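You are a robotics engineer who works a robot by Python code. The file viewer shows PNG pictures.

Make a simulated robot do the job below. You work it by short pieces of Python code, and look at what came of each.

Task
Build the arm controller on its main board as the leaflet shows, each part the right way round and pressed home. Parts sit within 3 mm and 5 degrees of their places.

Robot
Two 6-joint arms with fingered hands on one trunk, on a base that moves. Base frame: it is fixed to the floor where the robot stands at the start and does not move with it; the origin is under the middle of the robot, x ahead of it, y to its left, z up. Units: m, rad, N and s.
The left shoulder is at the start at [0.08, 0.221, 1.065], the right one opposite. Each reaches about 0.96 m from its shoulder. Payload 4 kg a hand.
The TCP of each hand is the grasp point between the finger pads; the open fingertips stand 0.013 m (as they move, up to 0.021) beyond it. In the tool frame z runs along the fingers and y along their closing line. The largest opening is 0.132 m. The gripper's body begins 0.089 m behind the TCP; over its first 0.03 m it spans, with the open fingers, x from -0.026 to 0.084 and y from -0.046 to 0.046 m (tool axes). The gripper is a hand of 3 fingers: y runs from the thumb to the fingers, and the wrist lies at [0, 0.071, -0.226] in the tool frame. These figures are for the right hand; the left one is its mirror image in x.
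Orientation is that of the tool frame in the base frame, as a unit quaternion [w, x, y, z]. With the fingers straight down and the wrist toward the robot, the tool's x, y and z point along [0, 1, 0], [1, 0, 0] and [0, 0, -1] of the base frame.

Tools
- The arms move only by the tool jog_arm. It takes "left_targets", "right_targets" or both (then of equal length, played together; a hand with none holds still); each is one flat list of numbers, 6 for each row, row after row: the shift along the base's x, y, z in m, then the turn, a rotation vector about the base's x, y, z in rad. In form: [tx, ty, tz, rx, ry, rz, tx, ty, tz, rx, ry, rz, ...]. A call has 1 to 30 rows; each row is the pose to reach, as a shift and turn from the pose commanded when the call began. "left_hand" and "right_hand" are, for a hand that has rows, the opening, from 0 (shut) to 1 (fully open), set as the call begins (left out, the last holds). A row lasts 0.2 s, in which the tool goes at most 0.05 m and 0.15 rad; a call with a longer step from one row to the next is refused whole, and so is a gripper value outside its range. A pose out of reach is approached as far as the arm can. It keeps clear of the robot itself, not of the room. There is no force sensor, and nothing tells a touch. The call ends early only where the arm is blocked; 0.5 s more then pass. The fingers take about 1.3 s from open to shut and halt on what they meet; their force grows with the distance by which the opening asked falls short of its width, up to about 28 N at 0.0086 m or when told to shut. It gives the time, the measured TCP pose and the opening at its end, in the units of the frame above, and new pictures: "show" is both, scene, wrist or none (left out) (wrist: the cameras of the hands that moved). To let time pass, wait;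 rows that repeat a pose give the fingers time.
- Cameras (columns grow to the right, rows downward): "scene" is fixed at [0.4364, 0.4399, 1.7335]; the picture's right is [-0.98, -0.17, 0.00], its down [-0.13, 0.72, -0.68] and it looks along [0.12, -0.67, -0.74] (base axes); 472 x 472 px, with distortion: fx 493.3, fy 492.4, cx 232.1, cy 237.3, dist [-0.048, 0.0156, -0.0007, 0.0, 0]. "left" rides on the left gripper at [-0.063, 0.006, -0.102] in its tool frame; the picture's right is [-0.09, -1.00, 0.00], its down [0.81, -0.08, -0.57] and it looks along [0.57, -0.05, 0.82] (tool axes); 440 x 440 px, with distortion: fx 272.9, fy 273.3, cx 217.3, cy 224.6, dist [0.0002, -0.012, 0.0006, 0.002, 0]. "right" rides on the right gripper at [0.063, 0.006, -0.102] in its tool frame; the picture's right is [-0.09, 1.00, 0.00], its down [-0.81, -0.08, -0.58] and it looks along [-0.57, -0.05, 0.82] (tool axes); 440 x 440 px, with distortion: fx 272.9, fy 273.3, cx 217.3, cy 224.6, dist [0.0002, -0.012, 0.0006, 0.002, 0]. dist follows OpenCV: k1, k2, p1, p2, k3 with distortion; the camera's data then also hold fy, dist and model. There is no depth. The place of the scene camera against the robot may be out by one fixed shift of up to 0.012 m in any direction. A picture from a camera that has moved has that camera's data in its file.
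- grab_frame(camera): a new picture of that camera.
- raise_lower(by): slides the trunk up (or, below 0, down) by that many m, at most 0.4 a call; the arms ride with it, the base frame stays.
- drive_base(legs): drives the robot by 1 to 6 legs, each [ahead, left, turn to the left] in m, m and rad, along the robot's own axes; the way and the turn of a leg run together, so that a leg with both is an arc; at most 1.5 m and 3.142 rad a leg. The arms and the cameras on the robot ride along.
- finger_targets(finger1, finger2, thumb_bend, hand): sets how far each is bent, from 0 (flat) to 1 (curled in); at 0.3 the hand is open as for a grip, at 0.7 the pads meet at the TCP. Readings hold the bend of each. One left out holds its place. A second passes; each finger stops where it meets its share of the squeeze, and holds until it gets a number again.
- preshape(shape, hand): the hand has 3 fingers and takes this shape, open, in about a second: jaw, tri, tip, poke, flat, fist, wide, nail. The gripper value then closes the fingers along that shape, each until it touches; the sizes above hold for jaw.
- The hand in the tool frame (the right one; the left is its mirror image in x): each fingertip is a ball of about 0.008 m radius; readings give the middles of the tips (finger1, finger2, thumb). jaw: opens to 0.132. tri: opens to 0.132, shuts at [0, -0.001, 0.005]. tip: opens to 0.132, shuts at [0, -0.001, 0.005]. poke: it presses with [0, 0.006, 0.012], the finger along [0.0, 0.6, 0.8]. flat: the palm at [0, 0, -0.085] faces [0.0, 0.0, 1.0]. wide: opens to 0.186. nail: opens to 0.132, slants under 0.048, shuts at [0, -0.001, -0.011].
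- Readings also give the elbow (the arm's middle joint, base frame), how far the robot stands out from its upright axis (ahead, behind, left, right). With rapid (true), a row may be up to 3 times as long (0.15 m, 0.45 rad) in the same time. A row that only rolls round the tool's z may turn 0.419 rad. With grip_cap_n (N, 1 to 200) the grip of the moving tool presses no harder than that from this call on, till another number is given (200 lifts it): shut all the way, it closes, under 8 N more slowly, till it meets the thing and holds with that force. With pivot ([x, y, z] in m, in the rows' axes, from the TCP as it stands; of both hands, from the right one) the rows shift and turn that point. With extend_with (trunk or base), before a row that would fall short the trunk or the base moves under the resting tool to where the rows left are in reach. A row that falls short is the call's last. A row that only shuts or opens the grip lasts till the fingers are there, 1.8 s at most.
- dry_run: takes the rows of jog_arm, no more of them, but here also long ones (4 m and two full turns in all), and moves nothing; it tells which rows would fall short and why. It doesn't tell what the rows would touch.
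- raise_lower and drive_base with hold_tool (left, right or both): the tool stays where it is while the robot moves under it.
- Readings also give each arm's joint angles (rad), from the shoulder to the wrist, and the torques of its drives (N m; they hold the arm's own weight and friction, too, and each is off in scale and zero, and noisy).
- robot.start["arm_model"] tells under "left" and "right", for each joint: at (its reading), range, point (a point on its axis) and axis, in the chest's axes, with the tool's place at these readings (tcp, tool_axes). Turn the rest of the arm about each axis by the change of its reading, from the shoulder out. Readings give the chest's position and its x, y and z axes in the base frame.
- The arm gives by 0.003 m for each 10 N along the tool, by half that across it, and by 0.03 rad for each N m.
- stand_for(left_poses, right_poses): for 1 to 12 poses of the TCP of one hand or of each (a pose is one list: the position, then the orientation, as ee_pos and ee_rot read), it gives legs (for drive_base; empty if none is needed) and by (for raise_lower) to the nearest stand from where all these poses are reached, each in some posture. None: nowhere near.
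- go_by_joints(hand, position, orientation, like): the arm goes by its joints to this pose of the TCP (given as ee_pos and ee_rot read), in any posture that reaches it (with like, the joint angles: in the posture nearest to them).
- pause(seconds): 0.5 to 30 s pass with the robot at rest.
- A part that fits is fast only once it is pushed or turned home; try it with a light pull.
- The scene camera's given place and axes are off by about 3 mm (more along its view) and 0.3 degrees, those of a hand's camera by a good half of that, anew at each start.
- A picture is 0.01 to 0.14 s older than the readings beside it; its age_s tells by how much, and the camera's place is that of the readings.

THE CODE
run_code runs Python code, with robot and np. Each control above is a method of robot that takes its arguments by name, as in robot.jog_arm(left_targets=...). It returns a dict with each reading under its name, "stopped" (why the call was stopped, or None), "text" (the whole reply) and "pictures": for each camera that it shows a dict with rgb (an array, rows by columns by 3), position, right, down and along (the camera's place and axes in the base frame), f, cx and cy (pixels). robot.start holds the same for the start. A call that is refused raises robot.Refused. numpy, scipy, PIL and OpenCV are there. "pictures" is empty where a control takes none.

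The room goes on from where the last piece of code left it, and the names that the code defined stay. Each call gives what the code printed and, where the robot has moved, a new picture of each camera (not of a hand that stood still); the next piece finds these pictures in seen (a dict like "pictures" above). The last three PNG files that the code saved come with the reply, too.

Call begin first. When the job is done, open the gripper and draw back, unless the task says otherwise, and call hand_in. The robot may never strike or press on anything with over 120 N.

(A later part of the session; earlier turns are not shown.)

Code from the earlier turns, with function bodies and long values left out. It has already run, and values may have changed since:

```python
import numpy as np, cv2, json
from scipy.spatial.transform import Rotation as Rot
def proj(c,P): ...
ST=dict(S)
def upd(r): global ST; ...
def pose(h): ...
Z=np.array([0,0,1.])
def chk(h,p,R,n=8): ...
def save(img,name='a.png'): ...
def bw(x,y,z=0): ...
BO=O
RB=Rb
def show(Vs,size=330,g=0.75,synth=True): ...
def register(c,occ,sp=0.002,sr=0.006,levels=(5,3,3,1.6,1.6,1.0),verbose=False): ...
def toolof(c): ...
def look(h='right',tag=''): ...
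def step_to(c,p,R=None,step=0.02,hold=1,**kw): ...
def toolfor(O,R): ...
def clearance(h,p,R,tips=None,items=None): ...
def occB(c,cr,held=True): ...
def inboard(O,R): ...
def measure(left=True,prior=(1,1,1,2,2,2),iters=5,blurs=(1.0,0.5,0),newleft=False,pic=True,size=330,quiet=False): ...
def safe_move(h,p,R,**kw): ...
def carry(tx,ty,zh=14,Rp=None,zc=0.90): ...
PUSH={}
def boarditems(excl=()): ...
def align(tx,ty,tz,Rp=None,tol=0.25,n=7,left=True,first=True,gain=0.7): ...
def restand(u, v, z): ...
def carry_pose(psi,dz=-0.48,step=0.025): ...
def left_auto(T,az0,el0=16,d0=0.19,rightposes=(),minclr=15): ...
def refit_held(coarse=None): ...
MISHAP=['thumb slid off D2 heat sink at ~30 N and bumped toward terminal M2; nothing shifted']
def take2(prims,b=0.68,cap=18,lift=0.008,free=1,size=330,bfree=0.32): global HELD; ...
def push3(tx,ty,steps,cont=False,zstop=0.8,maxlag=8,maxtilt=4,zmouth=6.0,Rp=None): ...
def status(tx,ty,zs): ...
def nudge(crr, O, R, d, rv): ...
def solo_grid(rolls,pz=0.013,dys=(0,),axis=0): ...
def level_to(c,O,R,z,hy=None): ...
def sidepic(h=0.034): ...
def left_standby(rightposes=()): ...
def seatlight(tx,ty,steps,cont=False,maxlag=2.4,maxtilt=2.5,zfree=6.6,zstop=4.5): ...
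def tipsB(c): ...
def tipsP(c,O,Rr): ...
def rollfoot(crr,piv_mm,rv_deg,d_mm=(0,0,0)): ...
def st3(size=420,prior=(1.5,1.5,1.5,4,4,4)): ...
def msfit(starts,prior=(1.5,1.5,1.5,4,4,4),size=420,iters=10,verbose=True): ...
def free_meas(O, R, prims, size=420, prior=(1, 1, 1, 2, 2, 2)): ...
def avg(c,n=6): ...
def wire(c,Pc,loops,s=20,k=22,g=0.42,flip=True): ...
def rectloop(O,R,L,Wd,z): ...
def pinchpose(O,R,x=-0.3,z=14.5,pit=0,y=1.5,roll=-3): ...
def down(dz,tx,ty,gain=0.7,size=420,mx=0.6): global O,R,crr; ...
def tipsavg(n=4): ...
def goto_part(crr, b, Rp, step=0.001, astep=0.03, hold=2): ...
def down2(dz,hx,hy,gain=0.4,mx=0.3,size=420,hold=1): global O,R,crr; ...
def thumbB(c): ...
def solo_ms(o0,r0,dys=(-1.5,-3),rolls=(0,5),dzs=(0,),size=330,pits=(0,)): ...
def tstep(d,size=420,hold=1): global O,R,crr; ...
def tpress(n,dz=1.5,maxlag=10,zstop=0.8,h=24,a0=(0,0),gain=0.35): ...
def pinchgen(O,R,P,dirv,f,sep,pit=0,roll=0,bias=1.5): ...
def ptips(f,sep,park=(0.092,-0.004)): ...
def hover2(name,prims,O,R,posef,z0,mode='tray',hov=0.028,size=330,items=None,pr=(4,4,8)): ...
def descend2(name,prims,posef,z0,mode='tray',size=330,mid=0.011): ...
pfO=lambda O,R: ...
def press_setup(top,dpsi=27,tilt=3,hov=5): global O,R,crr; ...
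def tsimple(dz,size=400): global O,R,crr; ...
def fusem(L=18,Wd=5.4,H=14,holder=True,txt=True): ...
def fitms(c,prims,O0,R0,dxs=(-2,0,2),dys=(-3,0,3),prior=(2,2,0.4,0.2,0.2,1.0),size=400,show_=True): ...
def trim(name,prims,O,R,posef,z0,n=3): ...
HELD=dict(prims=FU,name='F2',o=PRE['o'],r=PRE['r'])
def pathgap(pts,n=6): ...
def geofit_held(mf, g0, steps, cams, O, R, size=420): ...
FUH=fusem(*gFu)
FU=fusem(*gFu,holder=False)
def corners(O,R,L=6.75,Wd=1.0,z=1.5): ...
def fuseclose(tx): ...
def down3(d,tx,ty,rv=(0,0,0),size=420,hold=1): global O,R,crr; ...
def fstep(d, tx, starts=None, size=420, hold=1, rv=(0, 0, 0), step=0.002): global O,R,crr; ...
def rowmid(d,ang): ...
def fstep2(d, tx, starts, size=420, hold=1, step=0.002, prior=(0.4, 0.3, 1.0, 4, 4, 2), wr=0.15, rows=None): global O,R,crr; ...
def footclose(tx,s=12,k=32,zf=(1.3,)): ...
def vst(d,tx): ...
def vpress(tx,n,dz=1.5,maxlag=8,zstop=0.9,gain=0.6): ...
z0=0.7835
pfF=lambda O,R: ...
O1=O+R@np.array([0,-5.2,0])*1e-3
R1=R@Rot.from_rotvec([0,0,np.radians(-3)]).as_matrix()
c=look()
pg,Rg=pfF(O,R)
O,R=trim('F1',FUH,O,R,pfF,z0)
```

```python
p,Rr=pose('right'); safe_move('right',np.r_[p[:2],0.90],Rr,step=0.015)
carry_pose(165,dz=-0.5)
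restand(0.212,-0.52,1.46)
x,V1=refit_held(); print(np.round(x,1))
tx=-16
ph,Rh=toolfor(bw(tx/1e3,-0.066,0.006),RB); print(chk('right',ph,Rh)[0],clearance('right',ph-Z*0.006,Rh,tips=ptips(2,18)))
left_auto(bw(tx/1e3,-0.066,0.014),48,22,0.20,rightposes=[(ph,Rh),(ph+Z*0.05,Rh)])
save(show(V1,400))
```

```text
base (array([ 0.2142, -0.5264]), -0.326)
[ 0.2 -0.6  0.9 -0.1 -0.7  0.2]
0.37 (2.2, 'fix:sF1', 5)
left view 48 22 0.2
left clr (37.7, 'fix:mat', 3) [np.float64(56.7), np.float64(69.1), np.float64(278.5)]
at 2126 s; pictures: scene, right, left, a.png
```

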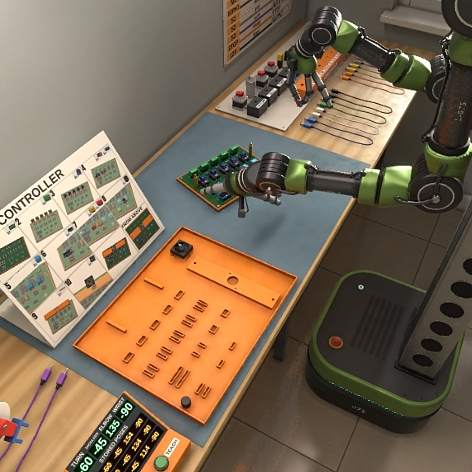

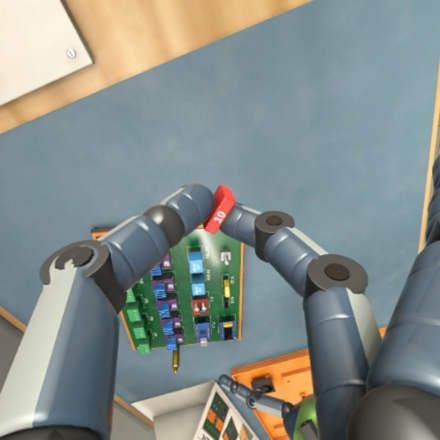

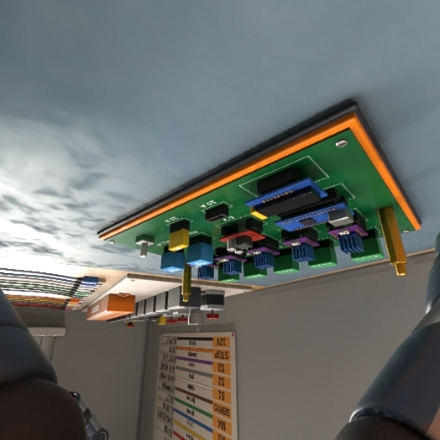

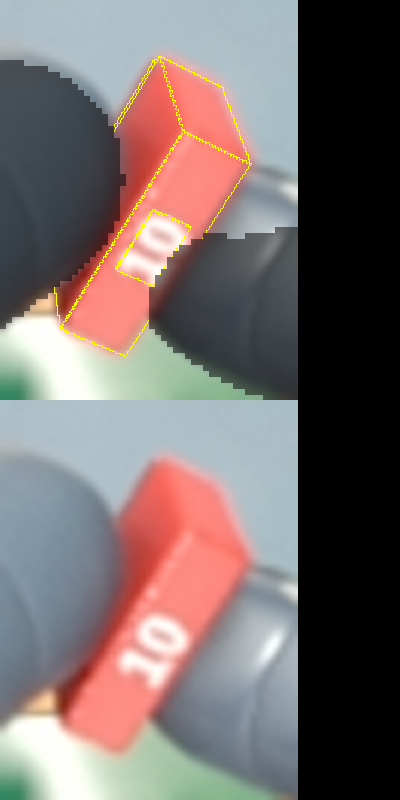

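```python
for dz in (0,-4,-8):
    print(dz,clearance('right',ph+Z*dz*1e-3,Rh,tips=ptips(2,24),items=[it for it in boarditems([]) if it[0]!='fix']) if True else '')
carry(tx,-66,zh=16)
ok=align(tx,-66,9.5); print(ok)
```

```text
0 (3.8, 'buck:pcb', 14)
-4 (2.9, 'buck:pcb', 14)
-8 (1.1, 'buck:pcb', 10)
right clr at home (1.0, 'fix:sF1', 5) margin 0.38
part [-17.67 -66.96  16.97] [ 1.12  0.62 -0.97] tcp [-14.69 -63.    36.66] slip [ 0.5 -0.2  0.3 -0.2 -1.1 -0.9] ncc [0.86 0.76] w 0.0878
part [-16.23 -65.27   8.82] [ 0.51 -0.19  0.31] tcp [-13.59 -61.04  28.41] slip [ 0.  -0.2  0.  -0.5 -0.1  0.2] ncc [0.86 0.78] w 0.0878
part [-15.94 -66.17   9.92] [-0.01 -0.07  0.37] tcp [-13.31 -61.8   29.46] slip [-0.1  0.1  0.1  0.4  0.4  0.1] ncc [0.86 0.78] w 0.0878
True
at 2132 s; pictures: scene, right, a.png
```

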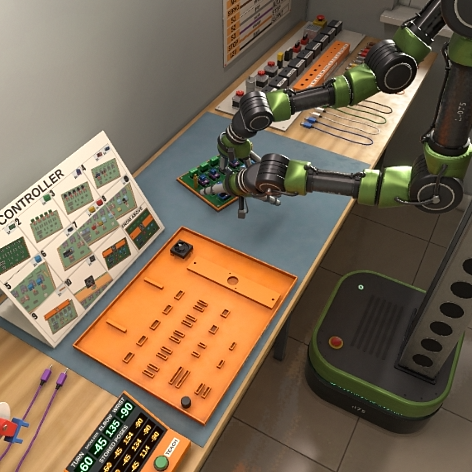

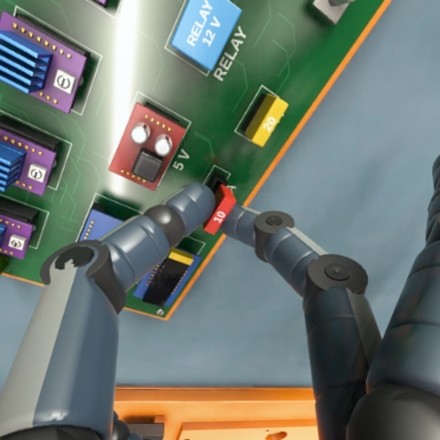

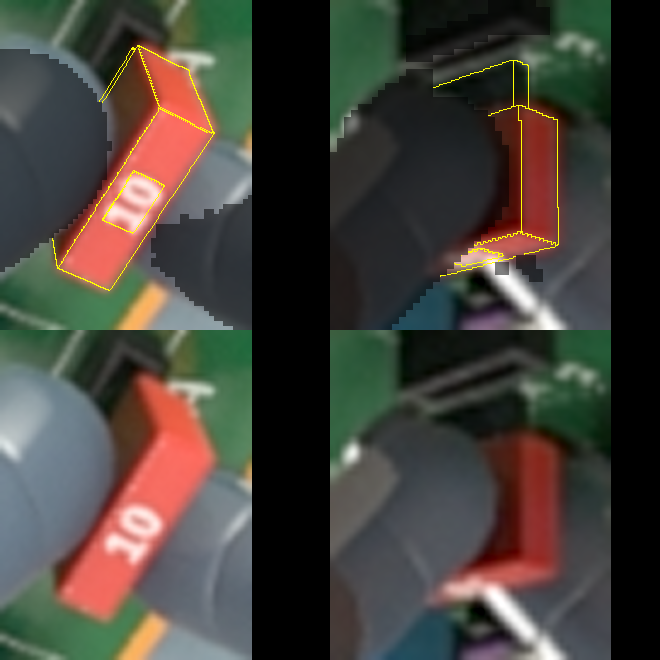

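```python
crr,O,R=measure(True,iters=4,blurs=(0.7,0),quiet=True,pic=False)
PUSH['cmd']=(RB.T@(toolof(crr)[0]-BO)*1000)[2]
for k in range(3):
    b,a=down(1.4,tx,-66)
    if np.abs(a[:2]).max()>4: break
fuseclose(tx)
```

```text
part [-15.81 -66.19   8.21] [ 0.5 -1.5  0.8] tcp [-13.6 -61.9  27.6] lag -0.5 tipsP [[-2.0, -8.7, 14.5], [-1.9, 11.0, 15.3]] [13.68, 0.17, 5.74]
part [-16.03 -66.01   7.76] [ 1.1 -2.5  0.7] tcp [-14.  -61.8  27. ] lag 0.3 tipsP [[-1.9, -8.7, 14.4], [-1.9, 11.0, 15.1]] [14.0, 0.09, 4.86]
part [-15.68 -65.64   6.83] [ 0.1 -4.4  0.6] tcp [-14.2 -61.3  25.4] lag 0.1 tipsP [[-2.1, -8.8, 13.7], [-2.0, 10.9, 14.7]] [13.0, -0.66, 4.76]
at 2134 s; pictures: scene, right, a.png, b.png
```

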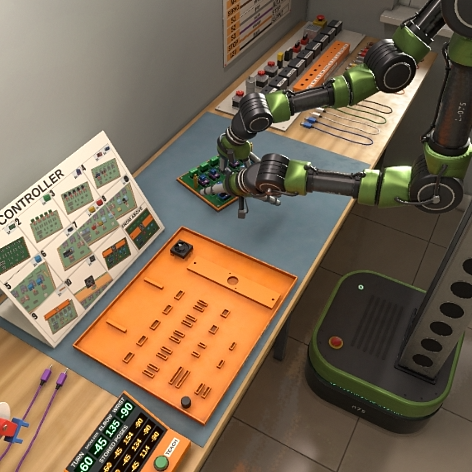

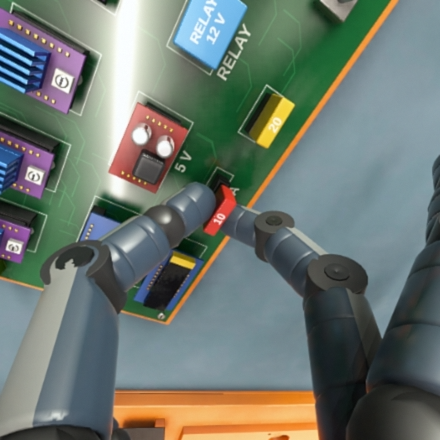

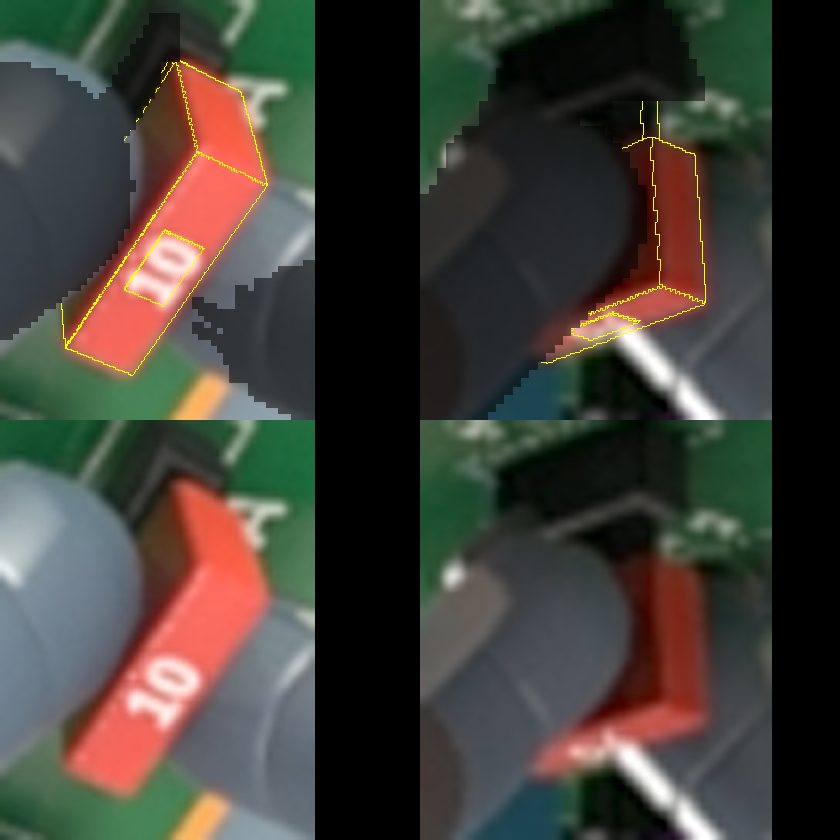

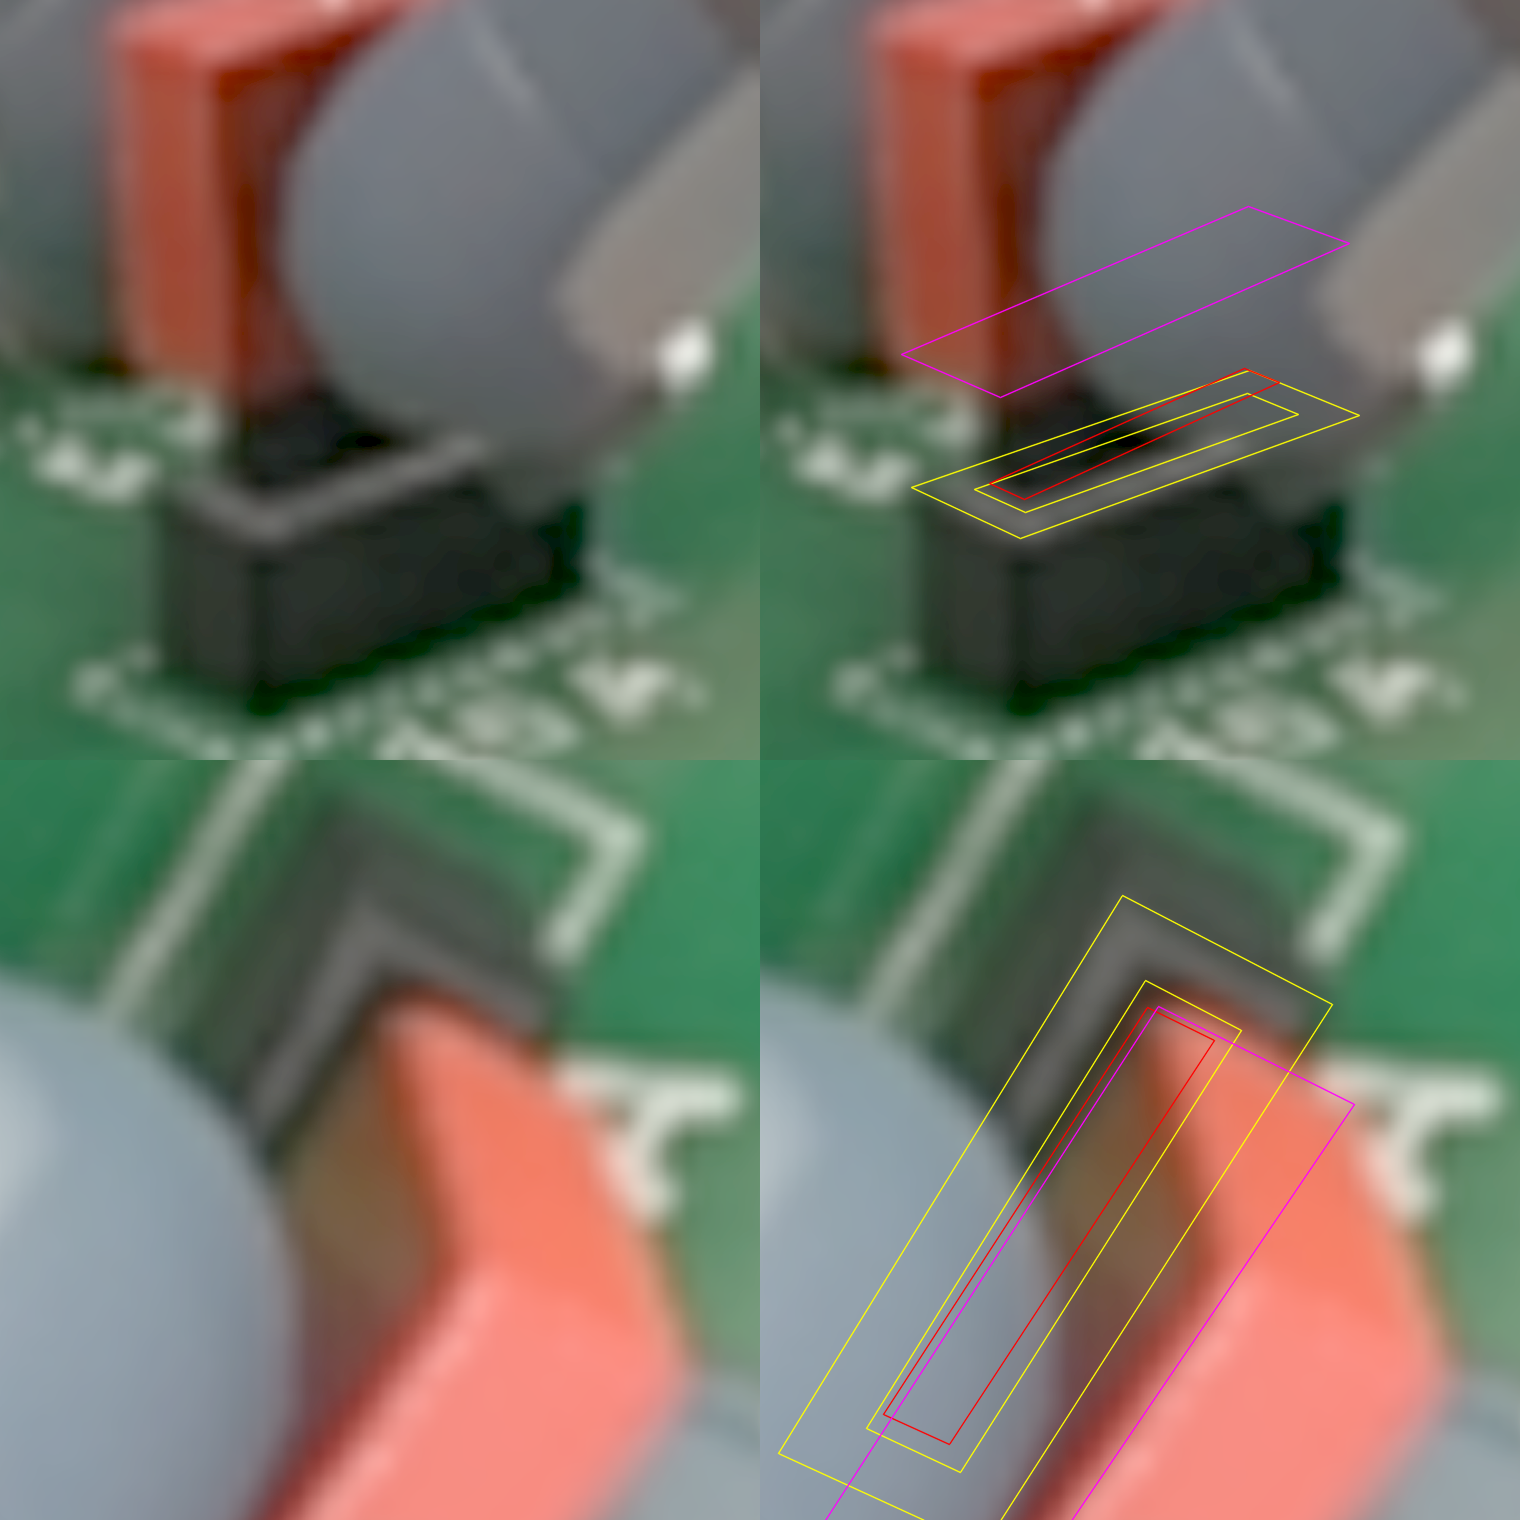

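```python
r=upd(robot.finger_targets(hand='right',finger2=0.72,thumb_bend=0.72)); print(r['right_fingertips'],r['right_bend'])
def pst(d,tx):
    b,a=inboard(O,R)
    st=[(b,a),((tx,-66,b[2]+d[2]),(0,0,0)),((tx,-66,b[2]),(0,-7,0)),((tx,-66,b[2]),(0,5,0)),((tx,-66,b[2]),(-6,a[1],0)),((tx,-66,b[2]),(6,a[1],0))]
    return fstep2(d,tx,st,step=0.0015,wr=1.0,prior=(1,1,1.5,4,4,3))
b,a=pst([0,0,0],tx)
b,a=pst([0.8,-0.3,-1.3],tx)
```

```text
[[0.0122, 0.0924, -0.0038], [-0.0125, 0.004, 0.0032], [-0.0001, -0.0121, 0.0045]] [0.12, 0.72, 0.7]
part [-15.72 -66.25   7.26] [-2.4 -3.4  1.4] e [8.7 6.6] tcp [-14.  -61.   24.9] lag -0.4 midB [-21.  -61.8  20.2] tipsP [[-4.9, -6.2, 14.5], [-3.9, 14.1, 12.3]] [14.06, 5.55] 
part [-15.89 -66.5    8.66] [-3.6  2.1  3.5] e [5.4 7.8] tcp [-13.1 -61.5  23.7] lag -0.2 midB [-14.1 -69.3  22.2] tipsP [[-1.3, -10.1, 10.5], [3.4, 2.6, 16.2]] [14.23, 5.58]
at 2136 s; pictures: scene, right, a.png
```

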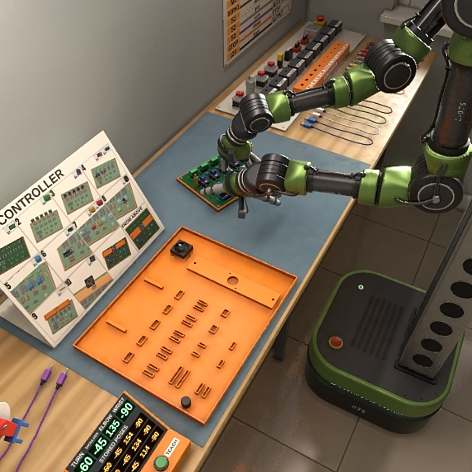

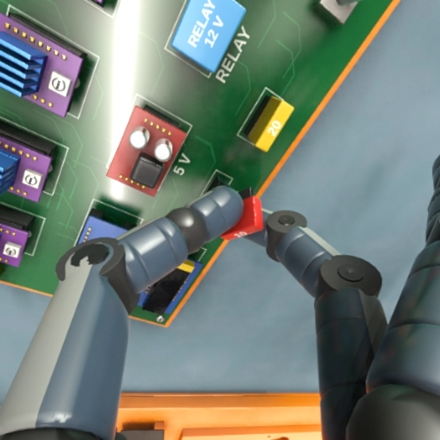

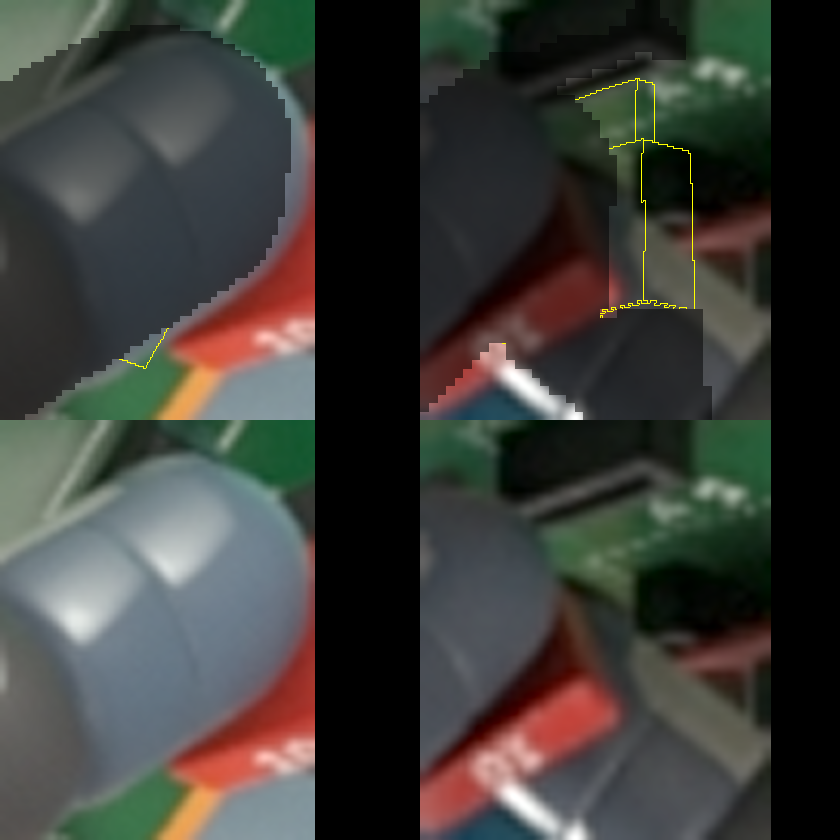

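```python
print(ST['right_fingertips'],ST['right_bend'],tipsB(crr))
Sf=bw(tx/1e3,-0.066,0); cl=avg(HELD['cams'][1],4); cr=avg(HELD['cams'][0],3)
loops=[(rectloop(Sf,RB,17.7,6.3,8.0),(255,255,0))]
save(np.vstack([wire(cl,Sf+Z*0.018,loops,s=32,k=12,g=0.6),wire(cr,Sf+Z*0.018,loops,s=48,k=8,g=0.7,flip=False)]),'b.png')
```

```text
[[0.0122, 0.0924, -0.0038], [-0.0113, 0.0092, 0.0047], [0.0001, 0.0017, -0.0005]] [0.12, 0.69, 0.77] [[  50.56 -127.53   40.65]
 [ -16.18  -75.95   19.85]
 [ -12.07  -62.72   24.48]]
at 2136 s; pictures: b.png
```

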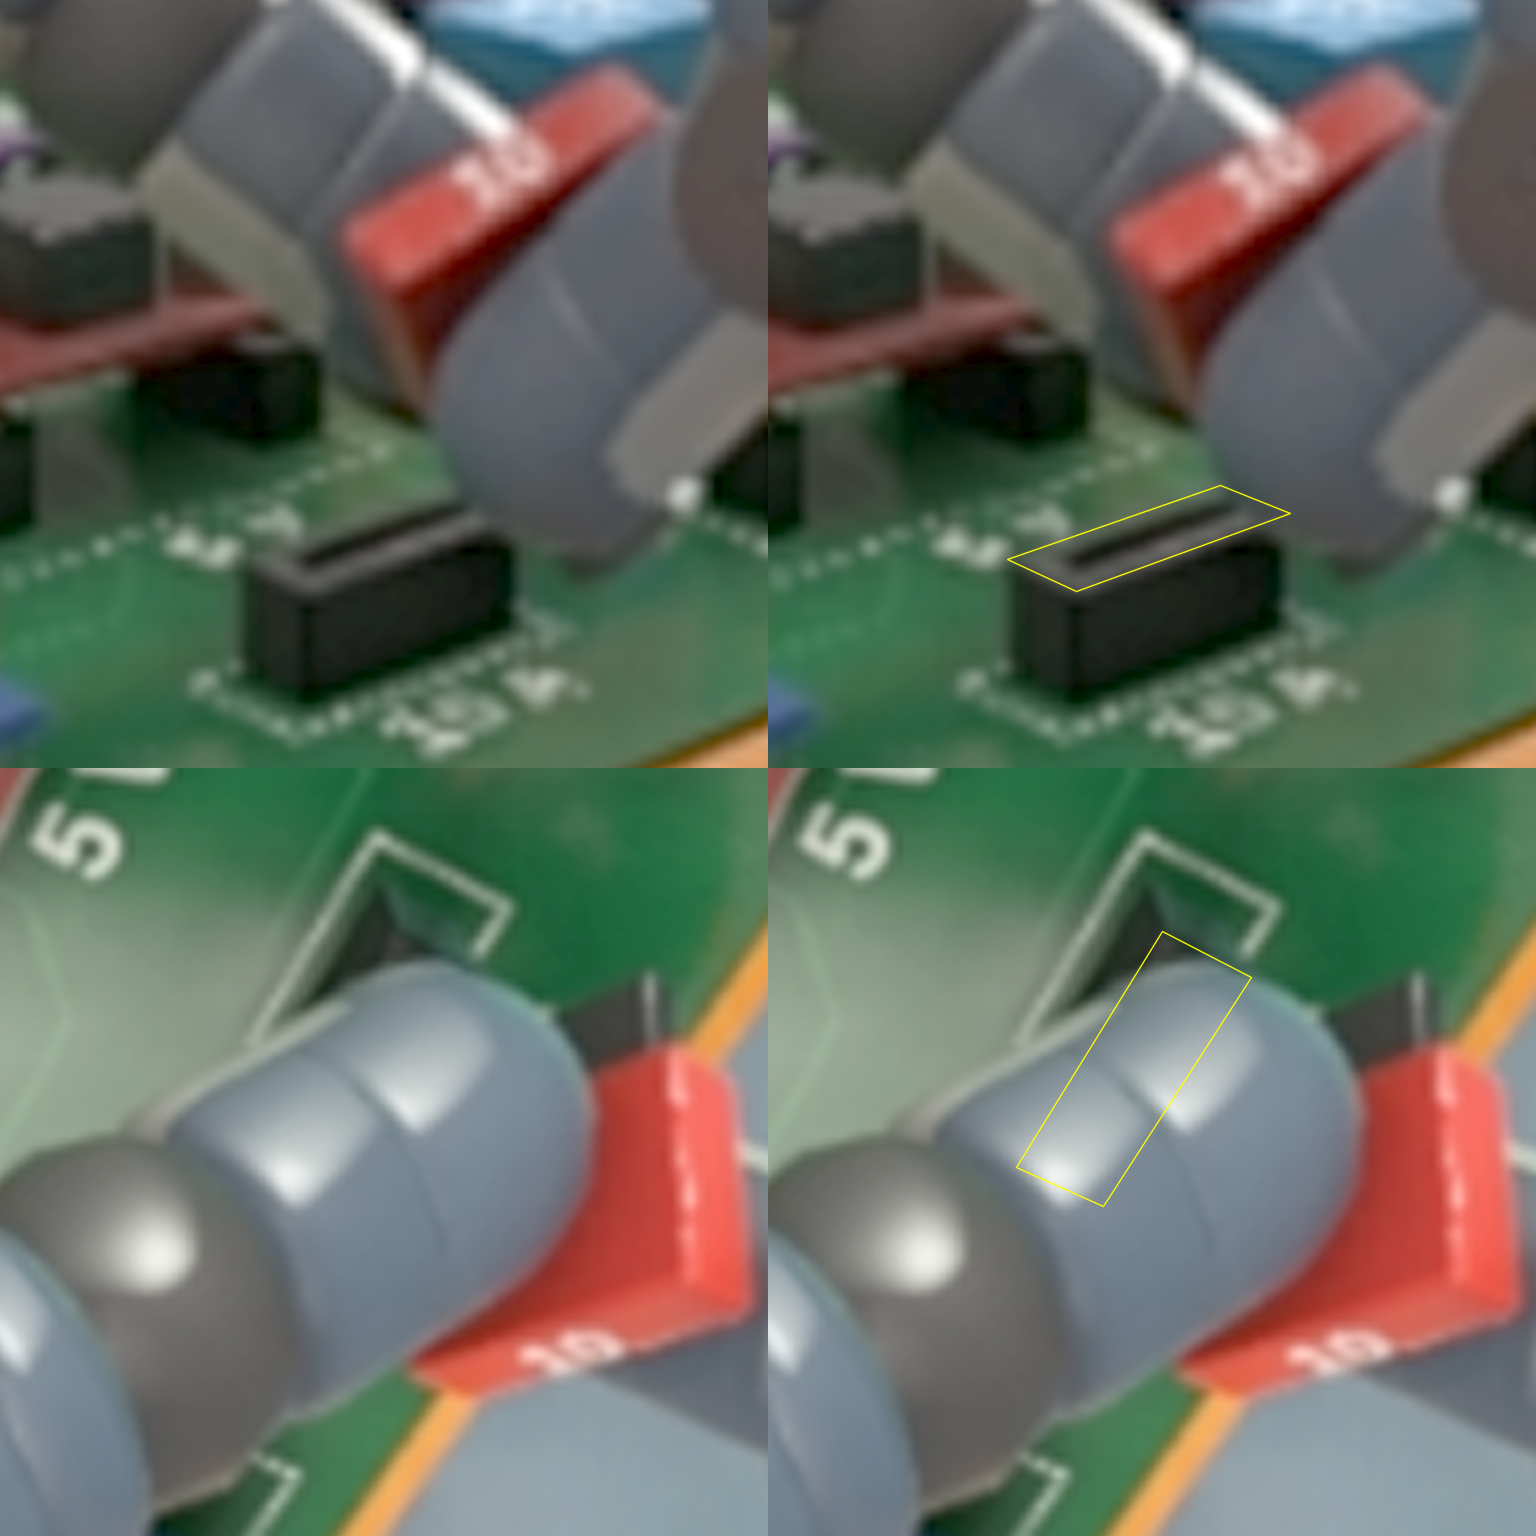

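```python
from scipy.optimize import least_squares
P0=Sf+Z*0.018
def unw(c,P,xy,s,k,flip):
    u,v=np.round(np.ravel(proj(c,P[None] if np.ndim(P)==1 else P))[:2]); x,y=xy
    if flip: x,y=2*s*k-1-x,2*s*k-1-y
    return np.array([u-s+(x+0.5)/k-0.5,v-s+(y+0.5)/k-0.5])
obs=[(cl,unw(cl,P0,xy,32,12,True),q) for xy,q in (((343,232),(-9.1,2.8,20.9)),((400,285),(-9.1,-2.8,20.9)),((665,103),(9.1,-2.8,20.9)),((610,62),(9.1,2.8,20.9)))]
obs+=[(cr,unw(cr,P0,(xy[0],xy[1]-768),48,8,False),q) for xy,q in (((410,1368),(-9.1,2.8,20.9)),((470,1395),(-9.1,-2.8,20.9)),((755,1305),(9.1,-2.8,20.9)),((690,1283),(9.1,2.8,20.9)),((672,1048),(9.1,2.8,7.5)),((728,1075),(9.1,-2.8,7.5)))]
def resid(x):
    O1=bw(*(x[:3]/1e3)); R1=RB@Rot.from_rotvec(np.radians(x[3:])).as_matrix()
    return np.concatenate([np.ravel(proj(c,(O1+R1@np.array(q)*1e-3)[None]))[:2]-px for c,px,q in obs])
so=least_squares(resid,np.array([-10,-66,10,20,-10,-30.])); print(np.round(so.x,1),np.round(so.fun,1))
crr,O,R=msfit([(so.x[:3],so.x[3:])]); print(tipsP(crr,O,R))
```

```text
[ -3.5 -69.9  16.2  18.9 -31.3 -14.8] [-0.2  0.4  0.4 -0.1  0.2 -0.8  0.2  0.4  0.   0.2  0.6 -0.2 -0.4  0.7  0.1 -0.2 -0.2 -0.9  0.2  0.3]
[11.88 10.08] [ -4.31 -70.8   15.79] [ 15.77 -30.39 -13.55]
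[[ 73.95 -37.01   2.84]
 [ -6.56  -5.31  10.62]
 [ -4.82   9.16   9.7 ]]
at 2136 s; pictures: a.png
```

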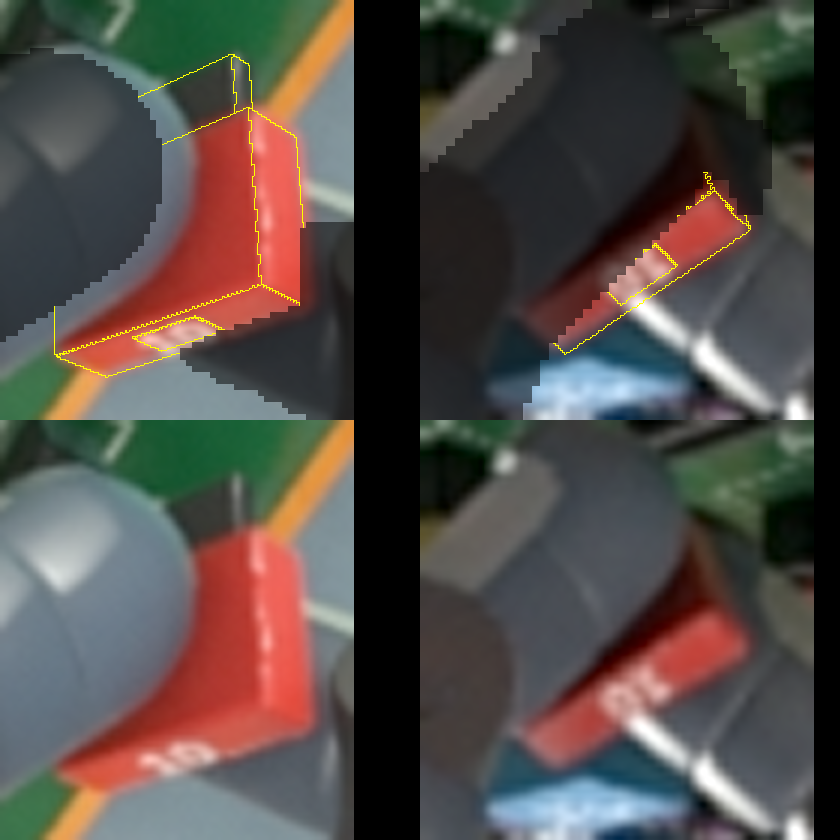

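```python
g=robot.grab_frame(camera='right'); print([k for k in g.keys()]); print(g.get('right_fingertips'),g.get('right_bend')); print(g['text'][:600])
```

```text
['stopped', 'text', 'taken', 'pictures']
None None
taken
at 2136 s; pictures: none, as the robot has not moved
```

```python
r=upd(robot.jog_arm(right_targets=[0.]*6)); print(r['right_fingertips'],r['right_bend'],r['time'] if 'time' in r else '')
b,a=inboard(O,R)
b,a=fstep2([0,0,0],tx,[(b,a),((-8,-68,12),(8,-20,-8)),((-12,-66,9),(4,-10,-4))],wr=1.0,prior=(2,2,2,5,5,5))
```

```text
[[0.0122, 0.0924, -0.0038], [-0.0116, 0.0005, 0.0015], [-0.0003, -0.0154, 0.0066]] [0.12, 0.74, 0.69] 
part [ -3.03 -72.04  17.91] [  5.2 -46.   -7.4] e [11.5  7.3] tcp [-12.9 -61.4  23.6] lag -0.3 midB [-21.6 -59.4  18.3] tipsP [[-10.6, 2.1, 16.0], [-18.1, 20.0, 10.5]] [13.43, 5.52]
at 2137 s; pictures: scene, right, a.png
```

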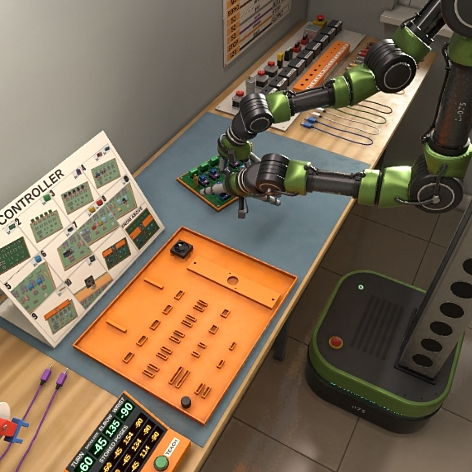

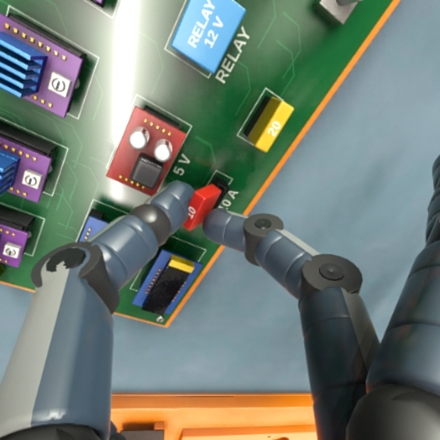

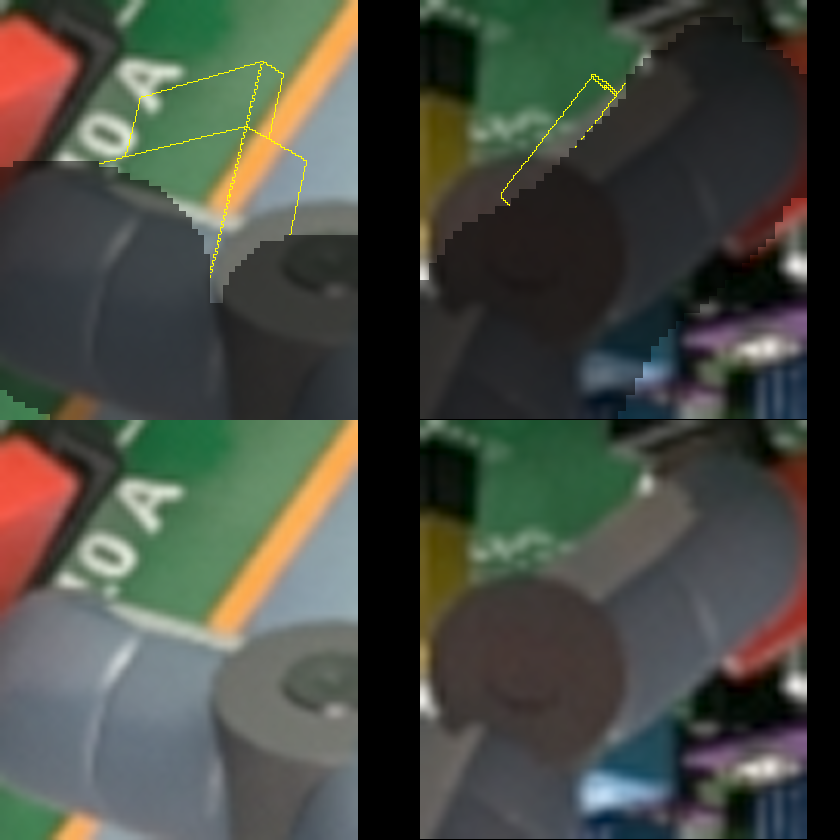

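```python
r=upd(robot.finger_targets(hand='right',finger2=0.707,thumb_bend=0.707)); print(r['right_fingertips'],r['right_bend'])
cr=look('right'); cl=look('left')
cr=register(cr,occB(cr,cr),levels=(5,3,3,1.6,1.6))[0]; cl=avg(HELD['cams'][1],3)
save(np.vstack([wire(cl,Sf+Z*0.018,loops,s=32,k=12,g=0.6),wire(cr,Sf+Z*0.018,loops,s=48,k=8,g=0.7,flip=False)]),'b.png')
```

```text
[[0.0122, 0.0924, -0.0038], [-0.0113, 0.0065, 0.006], [-0.0001, -0.0098, 0.0043]] [0.12, 0.7, 0.7]
at 2139 s; pictures: scene, right, b.png
```

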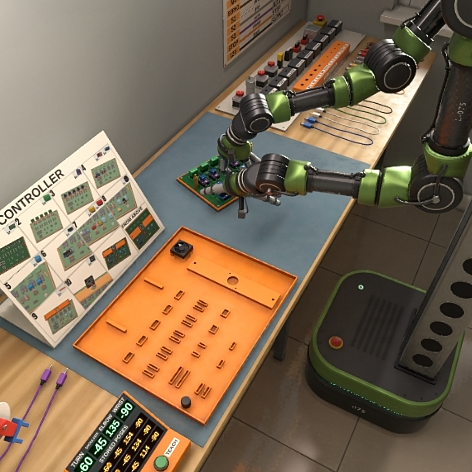

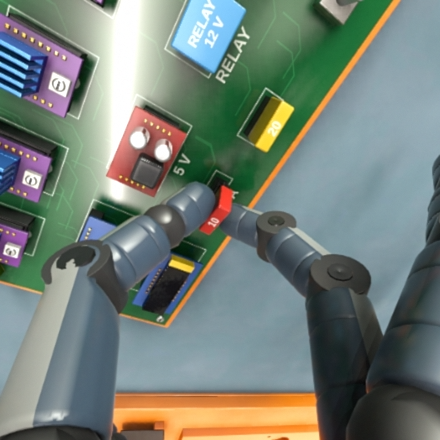

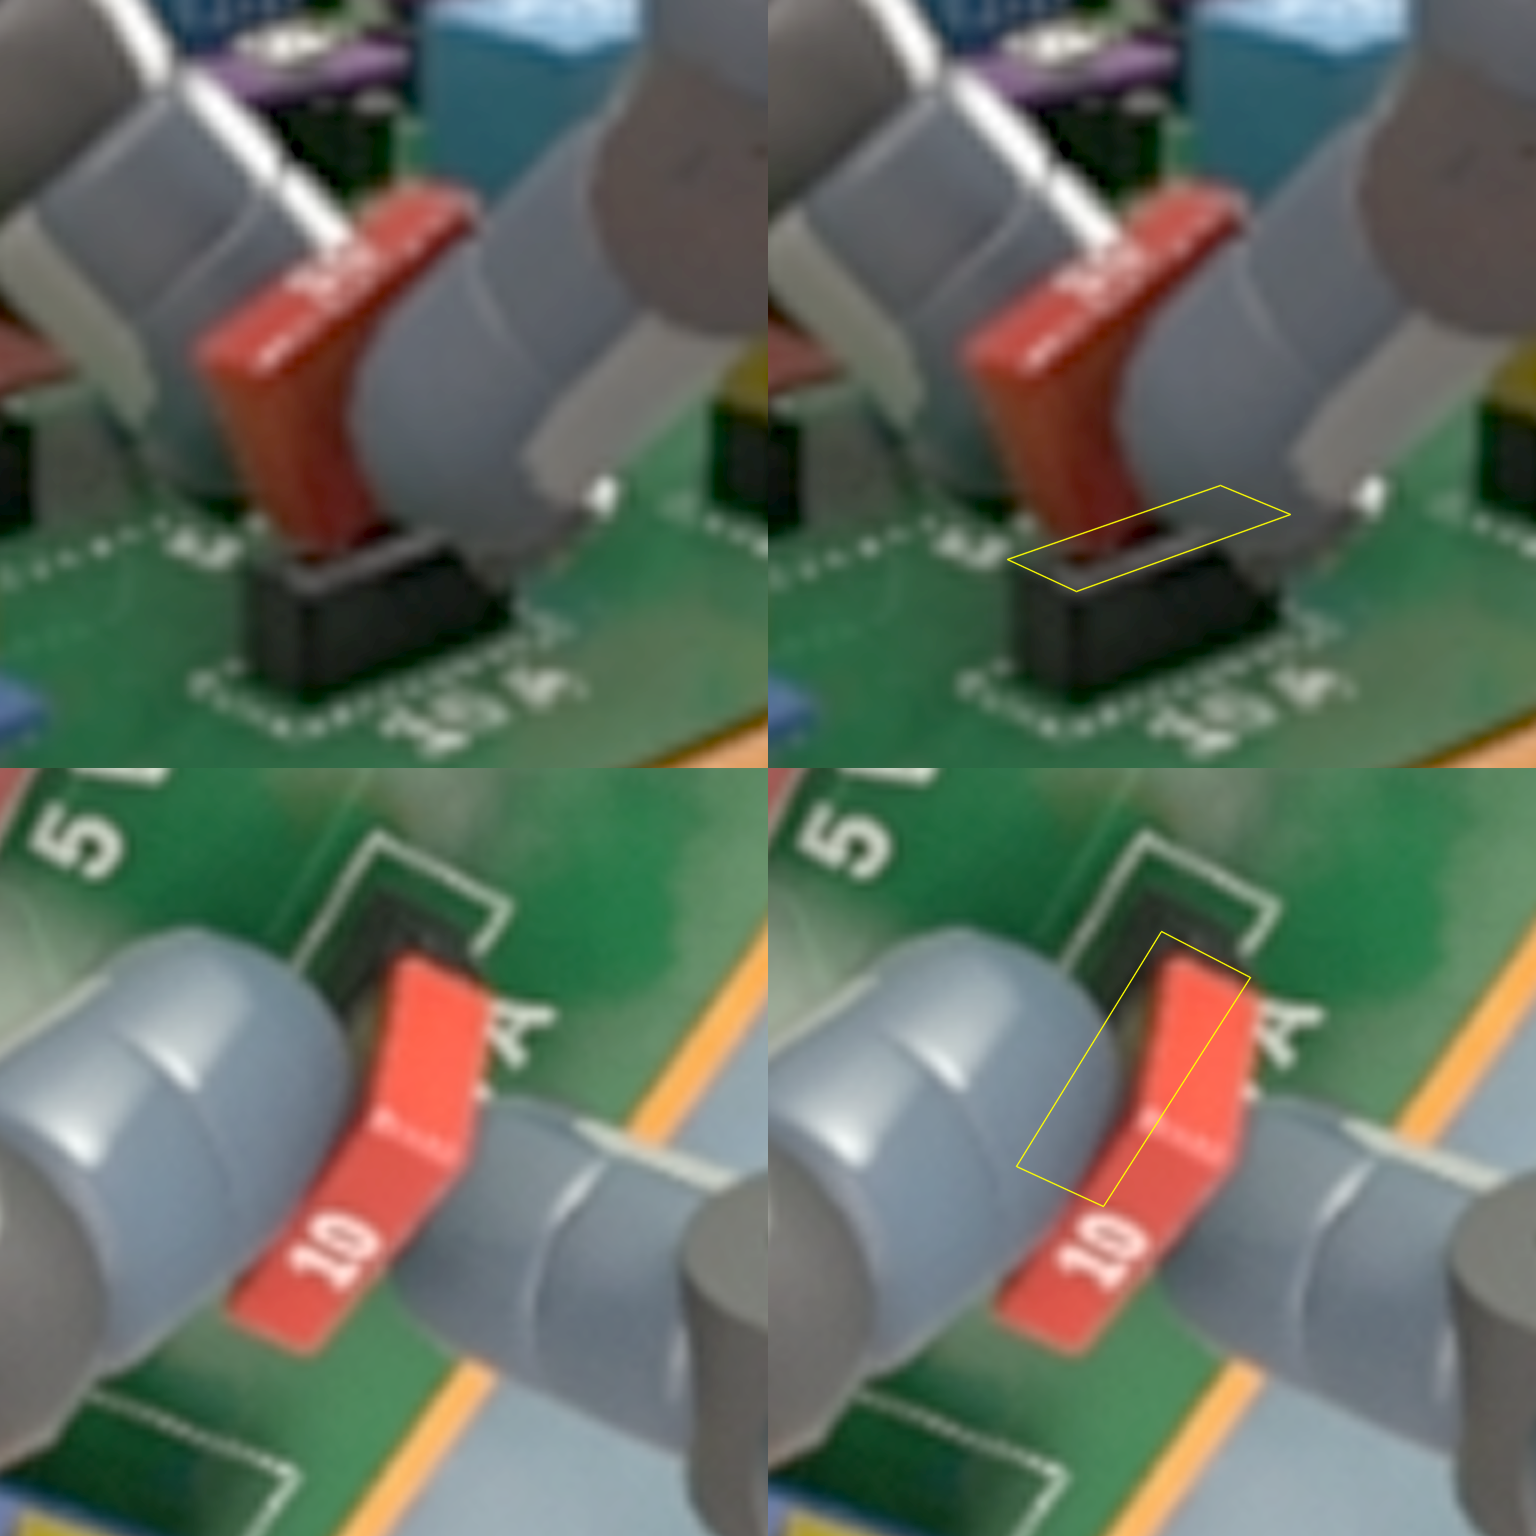

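```python
MISHAP.append('red fuse: fingers oscillated at a firmer pinch and swung it out of the slot mouth and back (not dropped)')
O,R=bw(-0.0135,-0.066,0.006),RB@Rot.from_rotvec(np.radians([0,-23,0])).as_matrix()
b,a=fstep2([0,0,0],tx,[((x_,-66,z_),(0,pi_,0)) for x_,z_ in ((-13,6.5),(-15,5.5)) for pi_ in (-18,-25)],wr=1.0,prior=(2,2,2,5,5,5))
fuseclose(tx)
```

```text
part [-11.71 -66.39   5.66] [ -4.3 -20.6   1.4] e [8.9 7.1] tcp [-13.  -61.4  23.7] lag -0.3 midB [-17.9 -63.9  18.1] tipsP [[-1.3, -8.3, 13.2], [-1.4, 11.5, 14.8]] [13.81, 5.86]
at 2139 s; pictures: a.png, b.png
```

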